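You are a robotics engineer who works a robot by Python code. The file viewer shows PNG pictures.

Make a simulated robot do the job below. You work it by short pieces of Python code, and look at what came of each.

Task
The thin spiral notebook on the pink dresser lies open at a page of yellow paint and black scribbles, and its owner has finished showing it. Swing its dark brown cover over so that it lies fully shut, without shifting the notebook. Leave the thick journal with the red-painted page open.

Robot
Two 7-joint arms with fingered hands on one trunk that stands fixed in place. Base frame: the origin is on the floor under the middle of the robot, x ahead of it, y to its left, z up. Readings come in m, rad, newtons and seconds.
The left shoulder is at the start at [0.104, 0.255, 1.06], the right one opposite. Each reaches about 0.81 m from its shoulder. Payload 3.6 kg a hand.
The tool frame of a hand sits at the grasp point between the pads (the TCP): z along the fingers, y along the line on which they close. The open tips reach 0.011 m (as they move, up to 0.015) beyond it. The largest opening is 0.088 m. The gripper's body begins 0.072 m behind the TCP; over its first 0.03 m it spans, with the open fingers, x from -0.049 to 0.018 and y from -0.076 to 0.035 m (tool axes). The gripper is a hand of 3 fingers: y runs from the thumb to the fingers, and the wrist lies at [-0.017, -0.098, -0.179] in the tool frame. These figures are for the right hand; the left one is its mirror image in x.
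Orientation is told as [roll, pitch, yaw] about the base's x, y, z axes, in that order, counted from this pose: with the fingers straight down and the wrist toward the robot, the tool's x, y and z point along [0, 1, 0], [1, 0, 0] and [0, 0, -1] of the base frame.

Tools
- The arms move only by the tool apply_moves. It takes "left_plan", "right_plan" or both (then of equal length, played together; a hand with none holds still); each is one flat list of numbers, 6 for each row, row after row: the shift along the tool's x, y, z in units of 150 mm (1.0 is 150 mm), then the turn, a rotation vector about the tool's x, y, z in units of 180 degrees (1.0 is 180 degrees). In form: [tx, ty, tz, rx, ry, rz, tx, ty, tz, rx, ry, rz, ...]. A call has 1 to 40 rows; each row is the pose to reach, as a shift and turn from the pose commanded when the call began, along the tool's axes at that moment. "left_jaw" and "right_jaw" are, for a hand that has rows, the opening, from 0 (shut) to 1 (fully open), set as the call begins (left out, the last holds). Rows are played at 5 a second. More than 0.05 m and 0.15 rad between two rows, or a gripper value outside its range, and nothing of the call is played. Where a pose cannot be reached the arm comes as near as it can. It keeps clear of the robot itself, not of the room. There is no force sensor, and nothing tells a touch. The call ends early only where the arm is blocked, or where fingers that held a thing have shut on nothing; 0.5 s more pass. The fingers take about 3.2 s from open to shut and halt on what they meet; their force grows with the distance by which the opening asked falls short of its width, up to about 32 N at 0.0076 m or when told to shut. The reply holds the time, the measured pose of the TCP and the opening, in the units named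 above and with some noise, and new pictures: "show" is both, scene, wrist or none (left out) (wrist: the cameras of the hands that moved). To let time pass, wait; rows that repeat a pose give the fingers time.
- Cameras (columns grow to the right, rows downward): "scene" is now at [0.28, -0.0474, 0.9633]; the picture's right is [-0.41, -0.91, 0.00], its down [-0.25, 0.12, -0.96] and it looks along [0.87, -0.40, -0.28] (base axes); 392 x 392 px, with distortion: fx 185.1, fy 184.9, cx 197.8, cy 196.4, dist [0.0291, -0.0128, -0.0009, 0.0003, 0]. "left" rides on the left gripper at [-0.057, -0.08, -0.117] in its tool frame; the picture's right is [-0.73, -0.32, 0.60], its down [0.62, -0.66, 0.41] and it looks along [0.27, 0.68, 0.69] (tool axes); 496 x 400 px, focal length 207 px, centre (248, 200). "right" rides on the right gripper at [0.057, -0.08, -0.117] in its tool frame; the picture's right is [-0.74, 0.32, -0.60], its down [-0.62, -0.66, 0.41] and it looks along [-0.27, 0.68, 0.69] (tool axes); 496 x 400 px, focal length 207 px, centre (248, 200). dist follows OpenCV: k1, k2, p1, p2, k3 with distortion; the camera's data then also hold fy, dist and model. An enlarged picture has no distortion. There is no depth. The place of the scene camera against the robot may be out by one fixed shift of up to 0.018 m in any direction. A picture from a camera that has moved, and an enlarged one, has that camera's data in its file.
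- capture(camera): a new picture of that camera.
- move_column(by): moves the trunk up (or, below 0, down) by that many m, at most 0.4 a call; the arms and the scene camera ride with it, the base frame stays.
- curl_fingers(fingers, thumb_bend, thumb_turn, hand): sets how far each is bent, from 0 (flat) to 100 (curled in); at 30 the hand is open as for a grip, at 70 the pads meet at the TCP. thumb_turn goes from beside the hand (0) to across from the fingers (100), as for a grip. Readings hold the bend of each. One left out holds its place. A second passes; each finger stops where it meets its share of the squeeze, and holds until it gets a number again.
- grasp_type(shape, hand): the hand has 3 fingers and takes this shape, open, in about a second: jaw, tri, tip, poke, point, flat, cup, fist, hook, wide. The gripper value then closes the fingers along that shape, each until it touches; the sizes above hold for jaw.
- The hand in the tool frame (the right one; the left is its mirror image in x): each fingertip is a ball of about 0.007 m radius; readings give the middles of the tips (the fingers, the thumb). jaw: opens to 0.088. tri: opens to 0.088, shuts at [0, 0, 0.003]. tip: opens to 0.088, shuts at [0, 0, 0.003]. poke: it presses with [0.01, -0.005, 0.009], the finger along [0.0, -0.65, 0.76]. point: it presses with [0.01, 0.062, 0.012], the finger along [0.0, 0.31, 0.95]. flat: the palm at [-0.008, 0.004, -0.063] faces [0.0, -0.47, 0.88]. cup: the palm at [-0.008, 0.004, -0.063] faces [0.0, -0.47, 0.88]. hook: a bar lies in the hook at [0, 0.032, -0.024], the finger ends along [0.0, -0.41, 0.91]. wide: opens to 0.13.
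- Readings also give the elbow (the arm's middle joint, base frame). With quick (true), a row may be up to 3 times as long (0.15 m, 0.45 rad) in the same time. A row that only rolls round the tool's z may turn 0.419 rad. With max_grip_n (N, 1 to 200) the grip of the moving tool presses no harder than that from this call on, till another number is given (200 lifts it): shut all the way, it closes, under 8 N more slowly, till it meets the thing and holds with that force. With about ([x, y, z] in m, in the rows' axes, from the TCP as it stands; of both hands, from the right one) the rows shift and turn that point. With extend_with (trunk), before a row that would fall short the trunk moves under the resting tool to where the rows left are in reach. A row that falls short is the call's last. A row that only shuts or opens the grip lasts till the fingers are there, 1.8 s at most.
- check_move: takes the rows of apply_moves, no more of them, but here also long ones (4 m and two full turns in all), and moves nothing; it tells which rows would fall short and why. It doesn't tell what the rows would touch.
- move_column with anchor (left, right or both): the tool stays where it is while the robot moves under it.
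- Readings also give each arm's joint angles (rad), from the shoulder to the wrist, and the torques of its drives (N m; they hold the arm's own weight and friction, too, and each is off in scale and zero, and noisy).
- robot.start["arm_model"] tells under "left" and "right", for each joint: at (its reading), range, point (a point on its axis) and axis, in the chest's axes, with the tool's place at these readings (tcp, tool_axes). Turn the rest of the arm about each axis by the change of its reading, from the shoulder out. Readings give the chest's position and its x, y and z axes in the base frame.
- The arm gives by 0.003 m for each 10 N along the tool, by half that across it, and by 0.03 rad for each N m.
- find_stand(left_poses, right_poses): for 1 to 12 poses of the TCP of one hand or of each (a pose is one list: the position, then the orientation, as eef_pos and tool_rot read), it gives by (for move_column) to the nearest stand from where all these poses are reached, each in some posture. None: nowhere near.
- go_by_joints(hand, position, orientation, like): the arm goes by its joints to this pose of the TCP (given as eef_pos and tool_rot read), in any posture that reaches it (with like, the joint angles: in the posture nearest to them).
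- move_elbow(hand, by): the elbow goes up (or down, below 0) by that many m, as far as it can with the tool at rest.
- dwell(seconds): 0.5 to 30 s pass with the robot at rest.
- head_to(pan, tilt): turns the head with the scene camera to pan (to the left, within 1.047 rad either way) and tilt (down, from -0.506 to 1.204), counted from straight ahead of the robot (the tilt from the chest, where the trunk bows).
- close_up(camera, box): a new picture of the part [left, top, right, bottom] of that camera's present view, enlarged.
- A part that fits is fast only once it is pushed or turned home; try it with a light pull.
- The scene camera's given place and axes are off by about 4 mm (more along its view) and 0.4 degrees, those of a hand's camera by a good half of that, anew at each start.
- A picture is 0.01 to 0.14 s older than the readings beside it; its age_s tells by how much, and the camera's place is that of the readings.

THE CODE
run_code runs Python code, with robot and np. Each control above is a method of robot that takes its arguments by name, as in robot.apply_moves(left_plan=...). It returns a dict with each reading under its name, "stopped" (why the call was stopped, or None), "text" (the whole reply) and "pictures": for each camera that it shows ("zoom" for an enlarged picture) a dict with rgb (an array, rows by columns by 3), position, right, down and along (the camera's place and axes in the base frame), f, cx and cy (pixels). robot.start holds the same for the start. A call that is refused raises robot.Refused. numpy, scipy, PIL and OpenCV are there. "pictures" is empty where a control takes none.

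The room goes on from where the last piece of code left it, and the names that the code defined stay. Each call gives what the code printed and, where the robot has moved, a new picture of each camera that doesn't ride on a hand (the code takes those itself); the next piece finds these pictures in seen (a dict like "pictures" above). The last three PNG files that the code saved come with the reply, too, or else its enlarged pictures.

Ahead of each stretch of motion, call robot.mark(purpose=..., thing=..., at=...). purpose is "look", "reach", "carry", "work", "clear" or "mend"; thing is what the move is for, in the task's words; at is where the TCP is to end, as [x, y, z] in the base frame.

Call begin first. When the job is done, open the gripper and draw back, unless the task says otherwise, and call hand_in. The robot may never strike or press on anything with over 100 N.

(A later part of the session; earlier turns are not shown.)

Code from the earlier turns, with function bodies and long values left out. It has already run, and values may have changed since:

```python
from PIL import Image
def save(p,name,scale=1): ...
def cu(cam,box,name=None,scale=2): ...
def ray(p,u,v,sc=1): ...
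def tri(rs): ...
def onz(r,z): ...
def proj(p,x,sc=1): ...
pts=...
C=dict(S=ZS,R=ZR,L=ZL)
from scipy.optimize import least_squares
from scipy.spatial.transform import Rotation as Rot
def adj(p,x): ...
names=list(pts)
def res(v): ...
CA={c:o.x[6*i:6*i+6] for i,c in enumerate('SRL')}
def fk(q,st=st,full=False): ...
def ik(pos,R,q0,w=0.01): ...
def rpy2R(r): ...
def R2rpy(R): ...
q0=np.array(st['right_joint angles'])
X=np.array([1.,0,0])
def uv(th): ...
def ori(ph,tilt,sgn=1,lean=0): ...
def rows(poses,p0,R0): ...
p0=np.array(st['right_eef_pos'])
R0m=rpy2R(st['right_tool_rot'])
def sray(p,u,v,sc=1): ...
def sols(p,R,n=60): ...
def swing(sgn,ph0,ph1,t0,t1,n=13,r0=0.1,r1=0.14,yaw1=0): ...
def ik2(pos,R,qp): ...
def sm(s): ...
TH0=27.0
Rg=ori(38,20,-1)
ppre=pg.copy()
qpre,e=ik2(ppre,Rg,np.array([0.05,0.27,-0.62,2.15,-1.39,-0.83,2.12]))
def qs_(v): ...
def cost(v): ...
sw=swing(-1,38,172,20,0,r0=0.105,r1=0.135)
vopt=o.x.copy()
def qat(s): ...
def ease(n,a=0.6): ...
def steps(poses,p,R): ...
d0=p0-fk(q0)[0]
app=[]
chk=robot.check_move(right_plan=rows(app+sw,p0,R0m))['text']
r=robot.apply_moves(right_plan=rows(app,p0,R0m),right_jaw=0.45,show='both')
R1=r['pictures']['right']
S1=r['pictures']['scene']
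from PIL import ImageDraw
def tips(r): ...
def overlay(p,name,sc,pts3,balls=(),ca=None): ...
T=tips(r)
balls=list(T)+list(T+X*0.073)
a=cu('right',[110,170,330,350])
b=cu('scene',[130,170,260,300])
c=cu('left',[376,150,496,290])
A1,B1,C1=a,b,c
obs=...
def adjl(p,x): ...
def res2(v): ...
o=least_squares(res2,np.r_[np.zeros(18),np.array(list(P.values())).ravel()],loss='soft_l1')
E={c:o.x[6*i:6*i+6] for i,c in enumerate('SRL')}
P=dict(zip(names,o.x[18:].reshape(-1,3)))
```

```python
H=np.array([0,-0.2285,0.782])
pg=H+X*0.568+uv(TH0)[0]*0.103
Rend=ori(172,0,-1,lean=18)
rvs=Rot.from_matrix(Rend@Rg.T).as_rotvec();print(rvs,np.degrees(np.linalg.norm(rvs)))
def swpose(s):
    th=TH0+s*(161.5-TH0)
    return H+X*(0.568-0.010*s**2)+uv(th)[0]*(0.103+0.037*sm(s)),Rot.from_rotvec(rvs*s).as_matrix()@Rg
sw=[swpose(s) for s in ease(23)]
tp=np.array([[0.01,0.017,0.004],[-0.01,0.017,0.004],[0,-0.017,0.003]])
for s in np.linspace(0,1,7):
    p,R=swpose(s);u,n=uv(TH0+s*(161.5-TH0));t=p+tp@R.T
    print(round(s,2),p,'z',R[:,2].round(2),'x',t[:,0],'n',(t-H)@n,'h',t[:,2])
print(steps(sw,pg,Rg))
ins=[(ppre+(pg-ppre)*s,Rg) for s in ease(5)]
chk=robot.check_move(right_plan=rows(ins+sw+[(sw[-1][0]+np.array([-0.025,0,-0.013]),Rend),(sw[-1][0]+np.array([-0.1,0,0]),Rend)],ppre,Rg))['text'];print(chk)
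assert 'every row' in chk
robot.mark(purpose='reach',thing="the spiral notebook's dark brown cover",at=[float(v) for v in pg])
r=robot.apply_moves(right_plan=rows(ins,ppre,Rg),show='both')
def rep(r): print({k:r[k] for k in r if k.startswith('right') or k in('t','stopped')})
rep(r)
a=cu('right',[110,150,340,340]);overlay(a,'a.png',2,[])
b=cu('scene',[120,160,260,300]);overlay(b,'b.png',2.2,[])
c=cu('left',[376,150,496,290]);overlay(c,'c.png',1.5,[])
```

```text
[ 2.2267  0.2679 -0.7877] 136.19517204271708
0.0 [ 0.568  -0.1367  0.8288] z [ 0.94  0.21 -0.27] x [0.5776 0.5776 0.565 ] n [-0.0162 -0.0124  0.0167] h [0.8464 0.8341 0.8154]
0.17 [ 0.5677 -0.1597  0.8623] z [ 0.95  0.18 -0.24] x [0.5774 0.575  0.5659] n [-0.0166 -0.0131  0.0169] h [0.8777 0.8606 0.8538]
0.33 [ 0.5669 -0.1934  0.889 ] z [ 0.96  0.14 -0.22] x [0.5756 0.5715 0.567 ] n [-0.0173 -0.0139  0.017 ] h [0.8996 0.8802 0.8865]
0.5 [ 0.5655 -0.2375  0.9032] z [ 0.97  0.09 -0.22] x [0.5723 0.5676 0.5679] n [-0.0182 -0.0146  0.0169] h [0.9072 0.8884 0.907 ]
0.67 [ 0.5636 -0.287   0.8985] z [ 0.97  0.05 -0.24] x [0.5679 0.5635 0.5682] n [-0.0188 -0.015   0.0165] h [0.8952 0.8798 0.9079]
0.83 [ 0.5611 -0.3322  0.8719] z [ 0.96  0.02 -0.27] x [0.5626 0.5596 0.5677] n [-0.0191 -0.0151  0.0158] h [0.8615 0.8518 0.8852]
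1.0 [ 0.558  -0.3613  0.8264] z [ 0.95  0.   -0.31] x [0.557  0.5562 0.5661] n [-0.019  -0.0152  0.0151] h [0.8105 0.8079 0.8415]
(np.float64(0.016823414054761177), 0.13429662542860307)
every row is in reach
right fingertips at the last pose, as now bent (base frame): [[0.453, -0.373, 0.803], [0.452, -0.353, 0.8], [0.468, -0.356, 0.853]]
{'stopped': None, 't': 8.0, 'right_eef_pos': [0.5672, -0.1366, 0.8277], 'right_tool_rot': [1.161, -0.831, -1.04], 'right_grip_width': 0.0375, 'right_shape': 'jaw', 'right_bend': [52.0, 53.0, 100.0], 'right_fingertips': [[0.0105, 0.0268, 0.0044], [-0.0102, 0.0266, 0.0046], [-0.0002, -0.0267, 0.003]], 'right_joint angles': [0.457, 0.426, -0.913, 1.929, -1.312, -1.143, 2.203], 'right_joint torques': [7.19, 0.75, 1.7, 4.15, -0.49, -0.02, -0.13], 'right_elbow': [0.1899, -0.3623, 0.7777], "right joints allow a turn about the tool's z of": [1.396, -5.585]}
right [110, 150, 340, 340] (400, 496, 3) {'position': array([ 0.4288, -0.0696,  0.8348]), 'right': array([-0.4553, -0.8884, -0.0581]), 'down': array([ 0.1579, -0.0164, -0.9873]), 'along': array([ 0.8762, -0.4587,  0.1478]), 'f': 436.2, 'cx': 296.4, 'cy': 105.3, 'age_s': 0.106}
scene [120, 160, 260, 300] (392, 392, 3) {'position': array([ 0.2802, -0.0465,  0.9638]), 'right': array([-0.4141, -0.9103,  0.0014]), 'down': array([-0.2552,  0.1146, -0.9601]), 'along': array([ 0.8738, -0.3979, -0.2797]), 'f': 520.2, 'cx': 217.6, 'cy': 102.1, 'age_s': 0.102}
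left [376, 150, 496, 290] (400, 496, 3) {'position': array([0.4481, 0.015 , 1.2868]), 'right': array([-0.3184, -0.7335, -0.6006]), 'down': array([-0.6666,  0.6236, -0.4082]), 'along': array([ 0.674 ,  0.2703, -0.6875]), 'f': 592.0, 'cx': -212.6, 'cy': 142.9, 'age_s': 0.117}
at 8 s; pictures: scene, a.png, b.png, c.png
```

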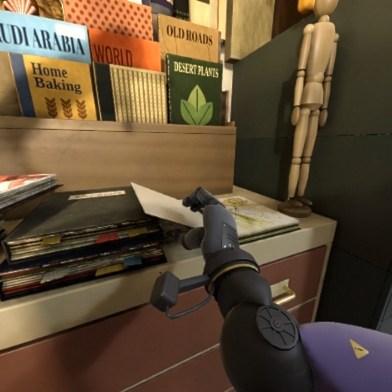

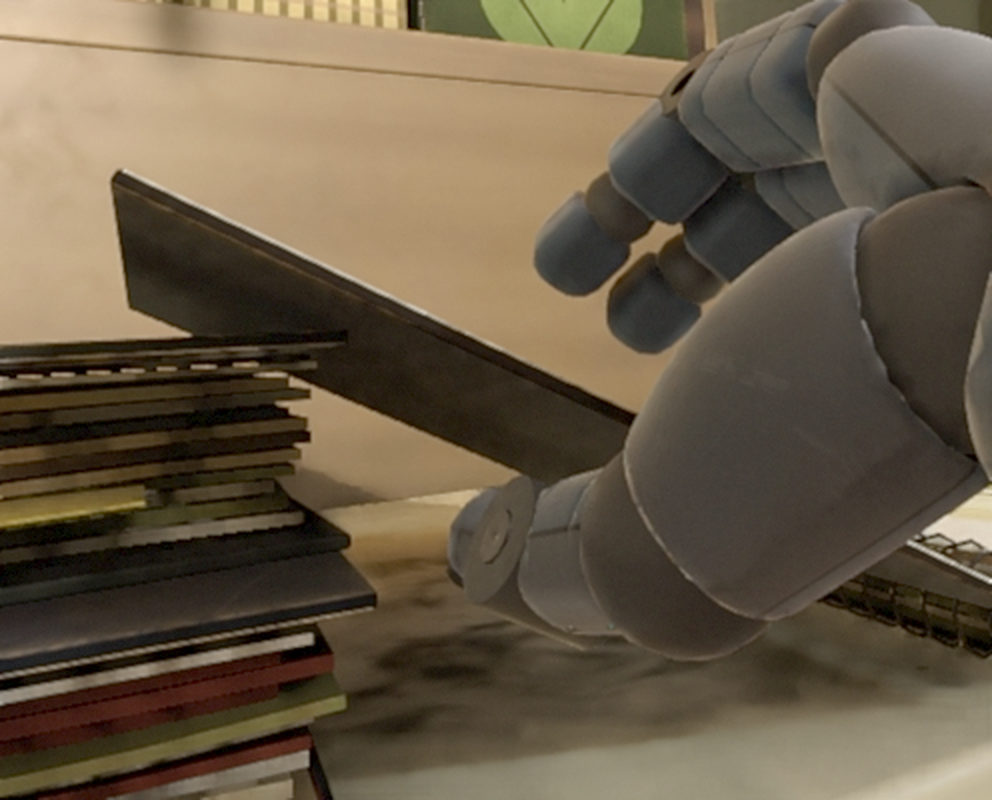

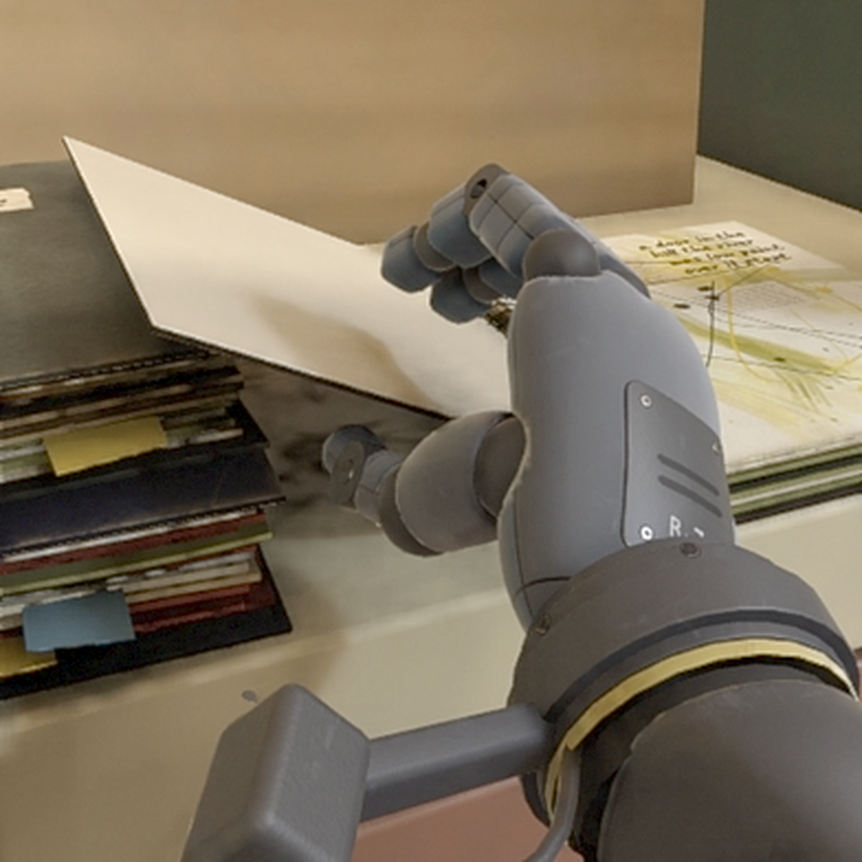

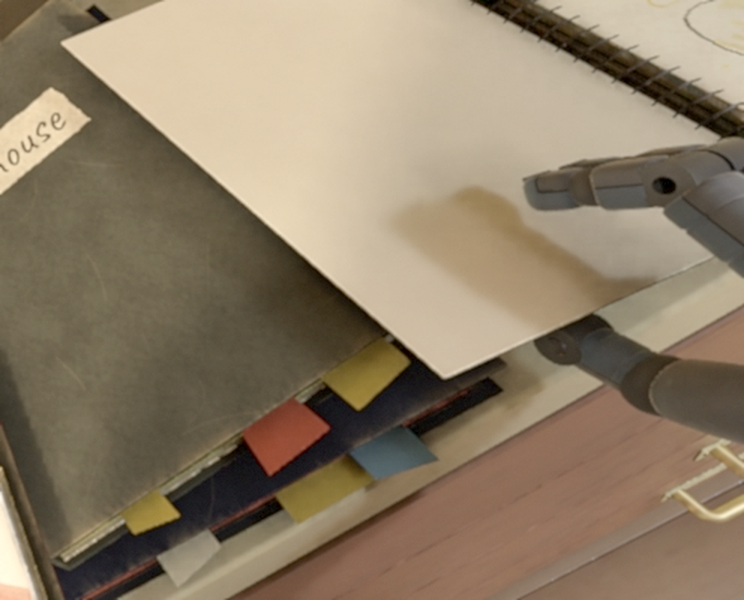

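```python
chk=robot.check_move(right_plan=rows(sw,pg,Rg))['text'];assert 'every row' in chk
robot.mark(purpose='work',thing="the spiral notebook's dark brown cover",at=[float(v) for v in sw[-1][0]])
r=robot.apply_moves(right_plan=rows(sw,pg,Rg),right_jaw=0.25,show='both')
rep(r);print(tips(r))
overlay(r['pictures']['right'],'a.png',2,[])
b=cu('scene',[180,150,320,290]);overlay(adjl(b,E['S']),'b.png',2.4,P.values(),tips(r))
c=cu('left',[376,50,496,220]);overlay(adjl(c,E['L']),'c.png',1.8,P.values())
```

```text
{'stopped': None, 't': 13.3, 'right_eef_pos': [0.5586, -0.3588, 0.8255], 'right_tool_rot': [0.402, 1.227, -2.718], 'right_grip_width': 0.0219, 'right_shape': 'jaw', 'right_bend': [60.0, 60.0, 100.0], 'right_fingertips': [[0.0102, 0.0183, 0.0031], [-0.0107, 0.0176, 0.0027], [-0.0004, -0.0193, 0.0029]], 'right_joint angles': [0.52, -0.035, 0.284, 2.178, -0.026, -1.84, 2.744], 'right_joint torques': [8.31, 1.71, -1.65, 3.55, 0.38, 0.48, -0.2], 'right_elbow': [0.2214, -0.2522, 0.7694], "right joints allow a turn about the tool's z of": [0.698, -4.538]}
[[ 0.5564 -0.3714  0.8087]
 [ 0.5553 -0.3506  0.8067]
 [ 0.5673 -0.3557  0.8427]]
scene [180, 150, 320, 290] (392, 392, 3) {'position': array([ 0.2806, -0.0466,  0.9628]), 'right': array([-0.414 , -0.9103,  0.0015]), 'down': array([-0.2554,  0.1146, -0.96  ]), 'along': array([ 0.8737, -0.3979, -0.2799]), 'f': 520.2, 'cx': 51.0, 'cy': 130.0, 'age_s': 0.116}
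left [376, 50, 496, 220] (400, 496, 3) {'position': array([0.448 , 0.0131, 1.2873]), 'right': array([-0.3204, -0.7334, -0.5996]), 'down': array([-0.6659,  0.6245, -0.4082]), 'along': array([ 0.6738,  0.2686, -0.6884]), 'f': 487.5, 'cx': -87.5, 'cy': 352.9, 'age_s': 0.131}
at 13 s; pictures: scene, a.png, b.png, c.png
```

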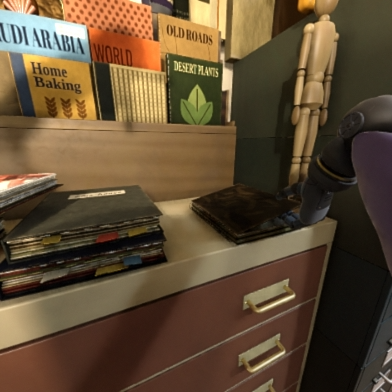

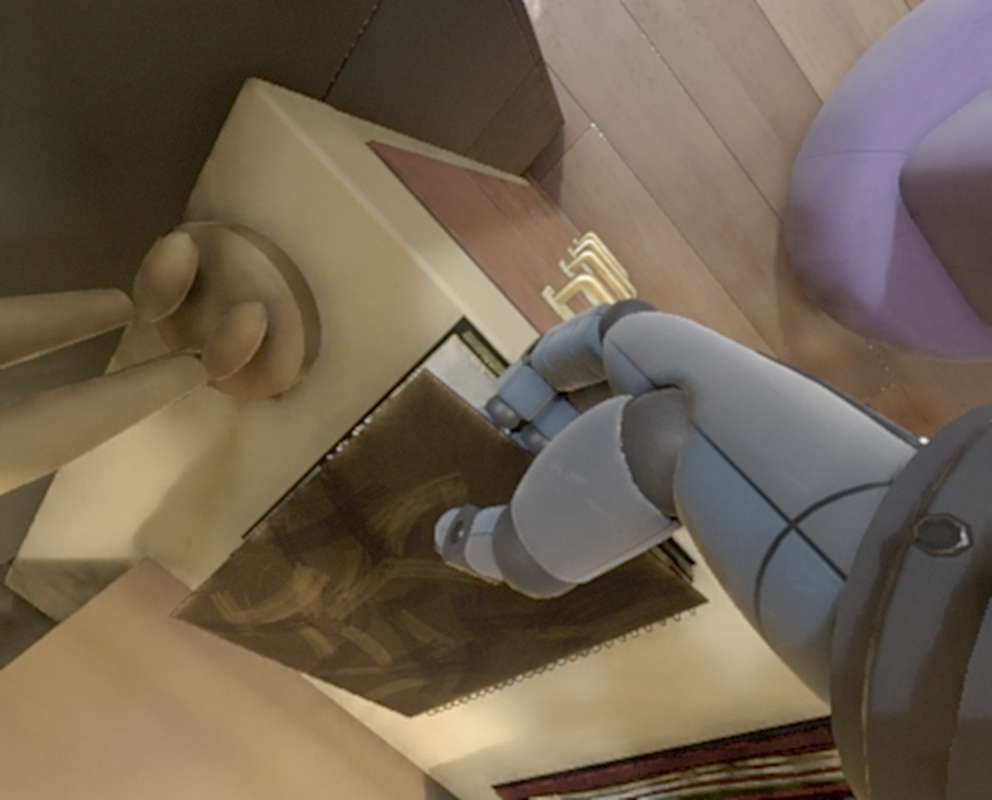

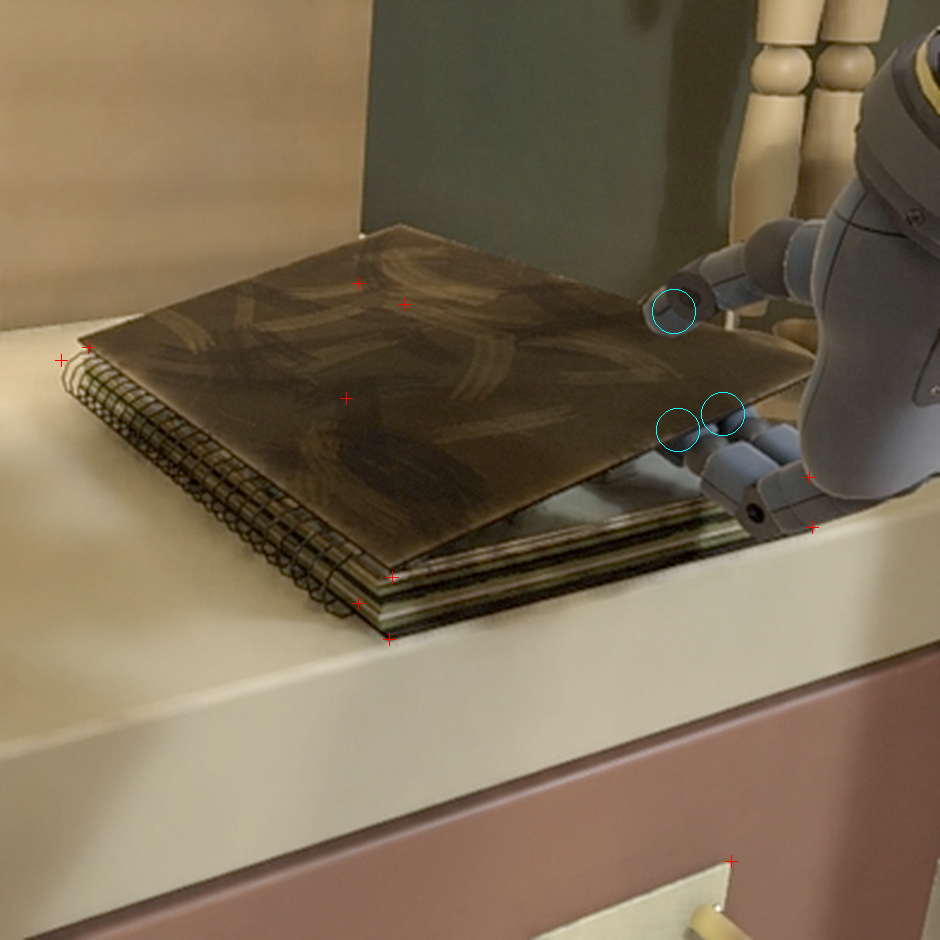

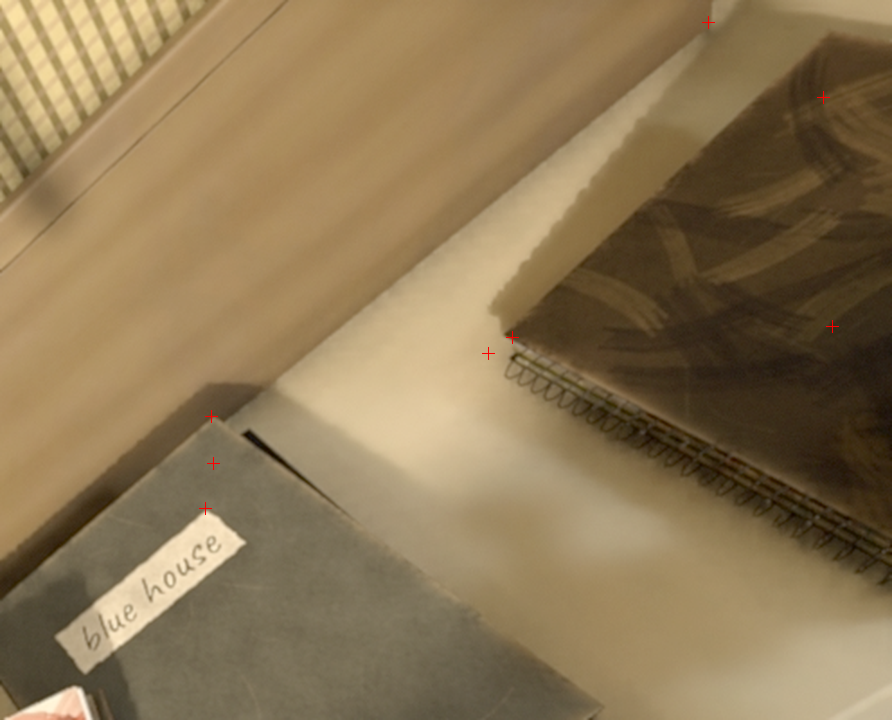

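```python
pe=sw[-1][0]
offs=[(-0.002,-0.0012),(-0.006,-0.0036),(-0.0105,-0.0062),(-0.015,-0.009),(-0.020,-0.012),(-0.027,-0.0135),(-0.034,-0.014)]
out=[(pe+np.array([dx,0,dz]),Rend) for dx,dz in offs]
chk=robot.check_move(right_plan=rows(out,pe,Rend))['text'];assert 'every row' in chk
robot.mark(purpose='work',thing="the spiral notebook's dark brown cover",at=[float(v) for v in out[-1][0]])
r=robot.apply_moves(right_plan=rows(out,pe,Rend),show='both')
rep(r);print(tips(r))
overlay(r['pictures']['right'],'a.png',2,[])
b=cu('scene',[180,150,320,290]);overlay(adjl(b,E['S']),'b.png',2.4,P.values(),tips(r))
```

```text
{'stopped': None, 't': 15.6, 'right_eef_pos': [0.5242, -0.3593, 0.8157], 'right_tool_rot': [0.407, 1.229, -2.715], 'right_grip_width': 0.0211, 'right_shape': 'jaw', 'right_bend': [60.0, 60.0, 100.0], 'right_fingertips': [[0.0095, 0.0188, 0.0037], [-0.0099, 0.0192, 0.0047], [-0.0004, -0.0193, 0.0029]], 'right_joint angles': [0.391, 0.003, 0.283, 2.292, 0.044, -1.838, 2.789], 'right_joint torques': [7.69, 2.02, -1.5, 3.14, 0.16, 0.35, -0.19], 'right_elbow': [0.184, -0.2659, 0.7579], "right joints allow a turn about the tool's z of": [0.524, -4.712]}
[[ 0.5224 -0.3713  0.7981]
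 [ 0.5224 -0.3522  0.7949]
 [ 0.5328 -0.3562  0.8329]]
scene [180, 150, 320, 290] (392, 392, 3) {'position': array([ 0.2802, -0.0466,  0.9635]), 'right': array([-0.414 , -0.9103,  0.0013]), 'down': array([-0.2551,  0.1146, -0.9601]), 'along': array([ 0.8738, -0.3979, -0.2797]), 'f': 520.2, 'cx': 51.0, 'cy': 130.0, 'age_s': 0.097}
at 16 s; pictures: scene, a.png, b.png
```

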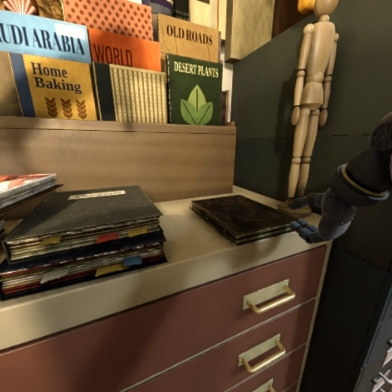

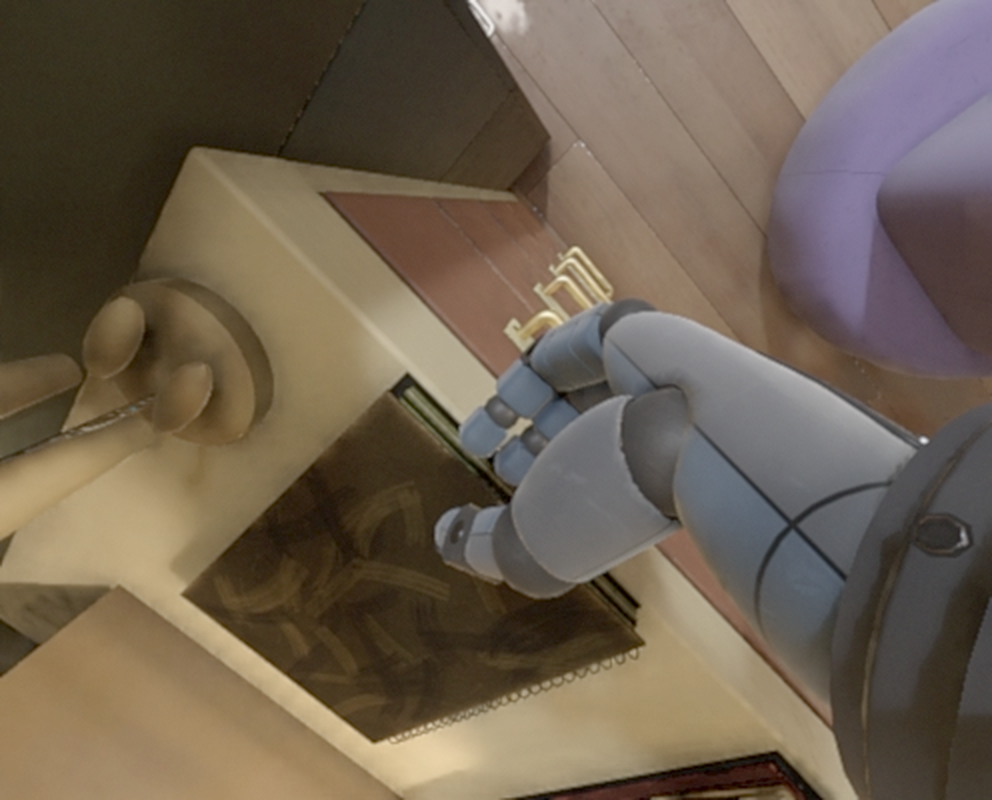

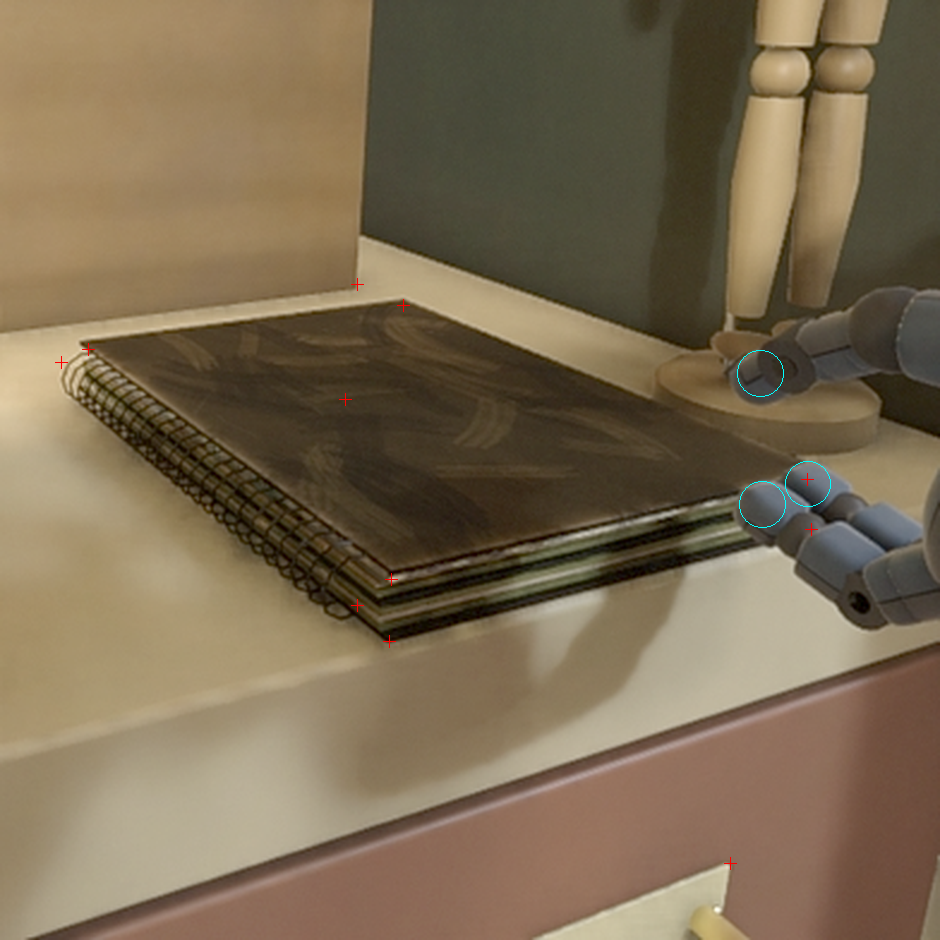

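```python
pc=out[-1][0]
for tgt,Rt in [((0.42,-0.39,0.805),Rend),((0.43,-0.39,0.805),Rend),((0.44,-0.385,0.81),Rend),((0.455,-0.37,0.81),Rend)]:
    tgt=np.array(tgt);back=[(pc+(tgt-pc)*s,Rt) for s in ease(9)]
    chk=robot.check_move(right_plan=rows(back,pc,Rend))['text'];print(tgt,chk)
    if 'every row' in chk: break
assert 'every row' in chk
robot.mark(purpose='clear',thing="the spiral notebook",at=[float(v) for v in tgt])
r=robot.apply_moves(right_plan=rows(back,pc,Rend),right_jaw=1.0,show='both')
rep(r)
b=cu('scene',[180,160,310,290]);overlay(adjl(b,E['S']),'b.png',2.4,[P[k] for k in P if k.startswith(('page','back'))])
a=cu('scene',[230,195,305,270]);overlay(adjl(a,E['S']),'a.png',2.4,[P[k] for k in P if k.startswith(('page','back'))])
save(robot.capture(camera='left')['pictures']['left'],'c.png',2)
```

```text
[ 0.42  -0.39   0.805] right hand would fall short: row 7, 8, 9 (row 7: joint 4 at its end (1 is at the shoulder); short by 0.005 m and 0.0 rad; the last pose is in reach with the trunk moved by 0.05 m; with extend_with the robot looks for a place from which the rows are in reach)
right fingertips at the last pose, as now bent (base frame): [[0.417, -0.401, 0.789], [0.416, -0.381, 0.786], [0.427, -0.386, 0.824]]
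[ 0.43  -0.39   0.805] right hand would fall short: row 8, 9 (row 8: joint 4 at its end (1 is at the shoulder); short by 0.004 m and 0.0 rad; the last pose is in reach with the trunk moved by 0.05 m; with extend_with the robot looks for a place from which the rows are in reach)
right fingertips at the last pose, as now bent (base frame): [[0.427, -0.401, 0.789], [0.426, -0.381, 0.786], [0.437, -0.386, 0.824]]
[ 0.44  -0.385  0.81 ] right hand would fall short: row 9 (row 9: joint 4 at its end (1 is at the shoulder); short by 0.004 m and 0.0 rad; the last pose is in reach with the trunk moved by 0.05 m; with extend_with the robot looks for a place from which the rows are in reach)
right fingertips at the last pose, as now bent (base frame): [[0.437, -0.396, 0.794], [0.436, -0.376, 0.791], [0.447, -0.381, 0.829]]
[ 0.455 -0.37   0.81 ] every row is in reach
right fingertips at the last pose, as now bent (base frame): [[0.452, -0.381, 0.794], [0.451, -0.361, 0.792], [0.462, -0.366, 0.829]]
{'stopped': None, 't': 17.7, 'right_eef_pos': [0.4554, -0.3697, 0.8107], 'right_tool_rot': [0.407, 1.229, -2.715], 'right_grip_width': 0.086, 'right_shape': 'jaw', 'right_bend': [30.0, 32.0, 97.0], 'right_fingertips': [[0.0099, 0.051, 0.0042], [-0.0095, 0.0514, 0.004], [-0.0002, -0.0522, 0.0005]], 'right_joint angles': [0.206, -0.021, 0.391, 2.503, 0.138, -1.871, 2.744], 'right_joint torques': [4.67, 1.1, -1.38, 3.04, 0.19, 0.39, -0.21], 'right_elbow': [0.126, -0.2587, 0.7493], "right joints allow a turn about the tool's z of": [0.349, -0.175]}
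scene [180, 160, 310, 290] (392, 392, 3) {'position': array([ 0.28  , -0.0466,  0.9633]), 'right': array([-0.414 , -0.9103,  0.0012]), 'down': array([-0.2549,  0.1146, -0.9602]), 'along': array([ 0.8739, -0.3978, -0.2795]), 'f': 560.1, 'cx': 54.7, 'cy': 110.0, 'age_s': 0.119}
scene [230, 195, 305, 270] (392, 392, 3) {'position': array([ 0.28  , -0.0466,  0.9633]), 'right': array([-0.414 , -0.9103,  0.0012]), 'down': array([-0.2549,  0.1146, -0.9602]), 'along': array([ 0.8739, -0.3978, -0.2795]), 'f': 970.3, 'cx': -166.6, 'cy': 7.2, 'age_s': 0.119}
at 18 s; pictures: scene, b.png, a.png, c.png
```

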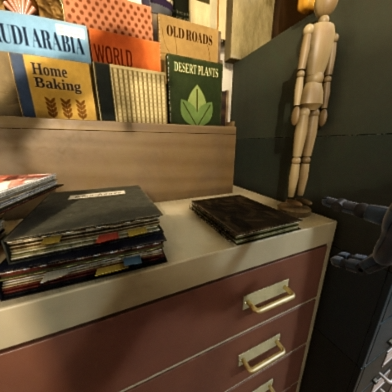

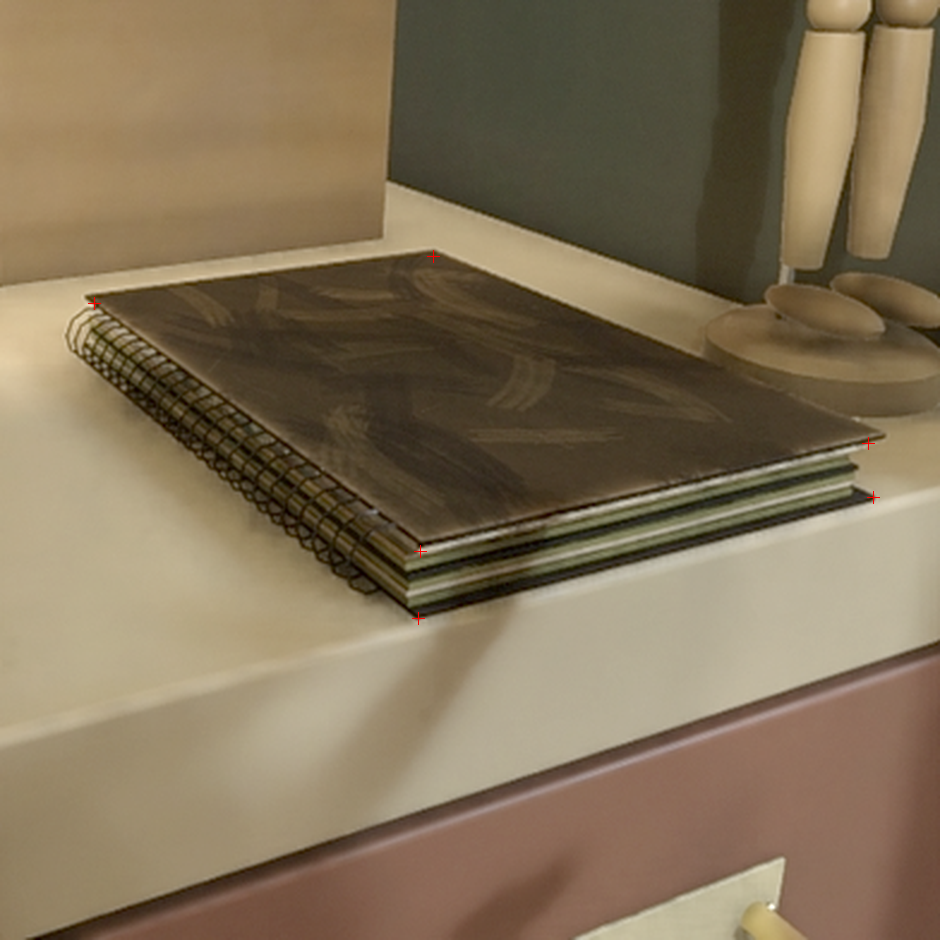

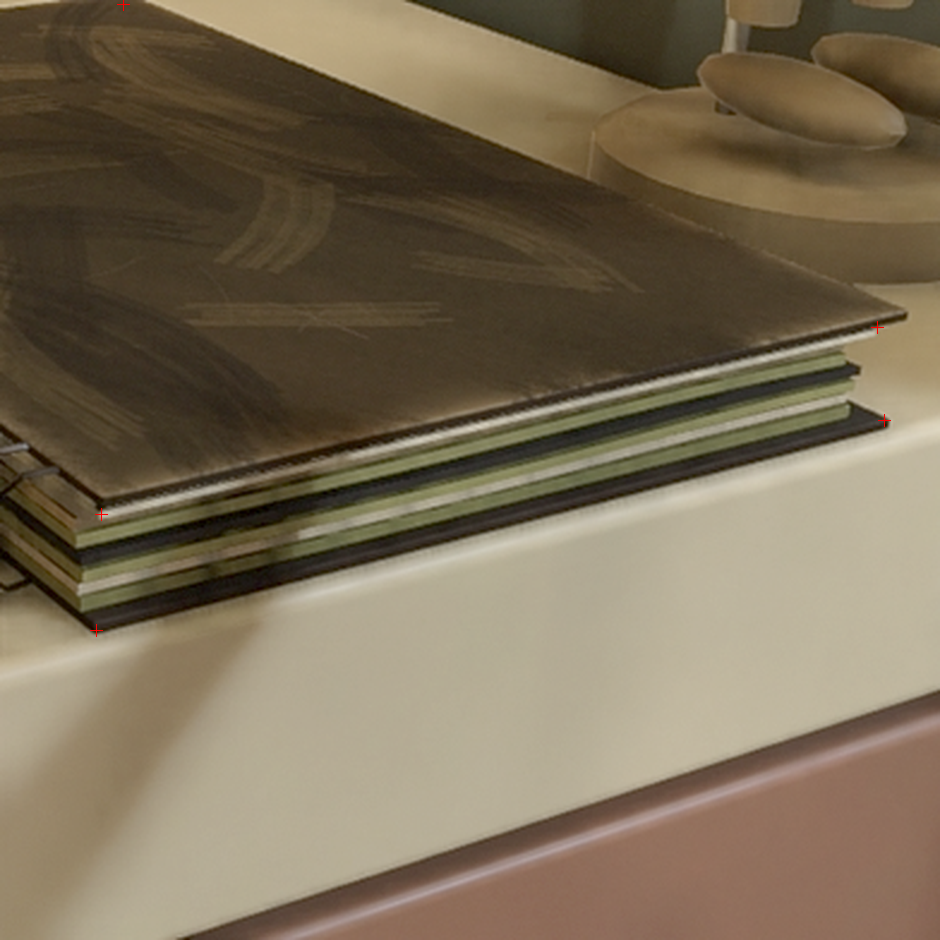

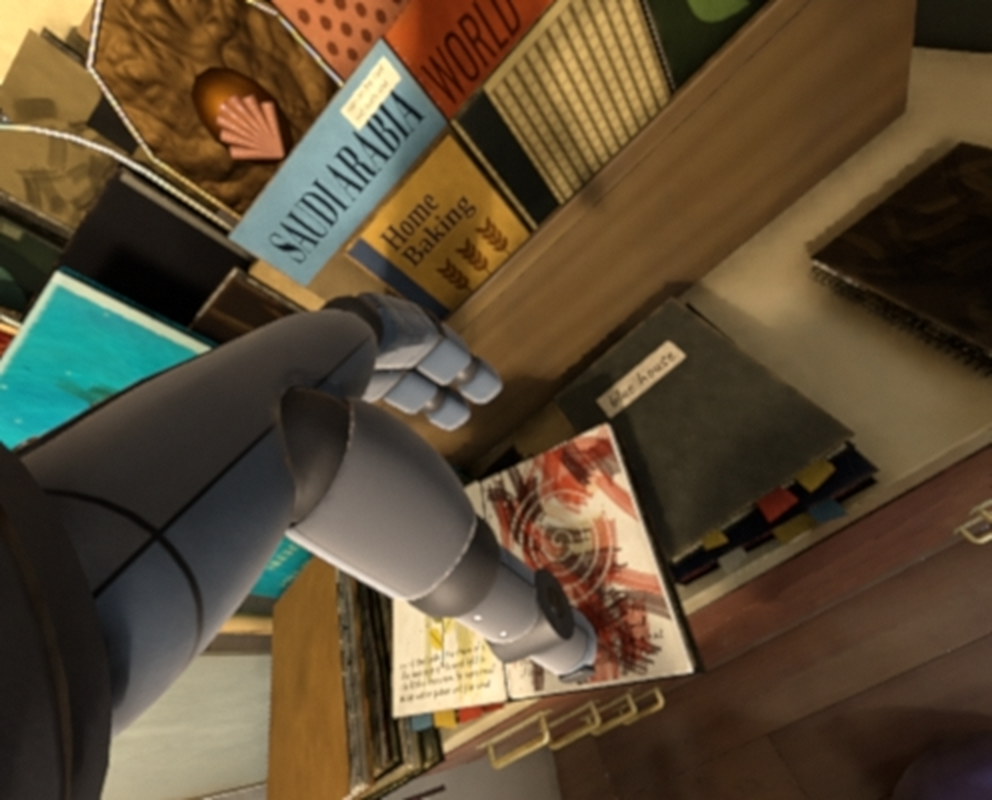

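Request:
hand_in()

```text
Handed in.
```

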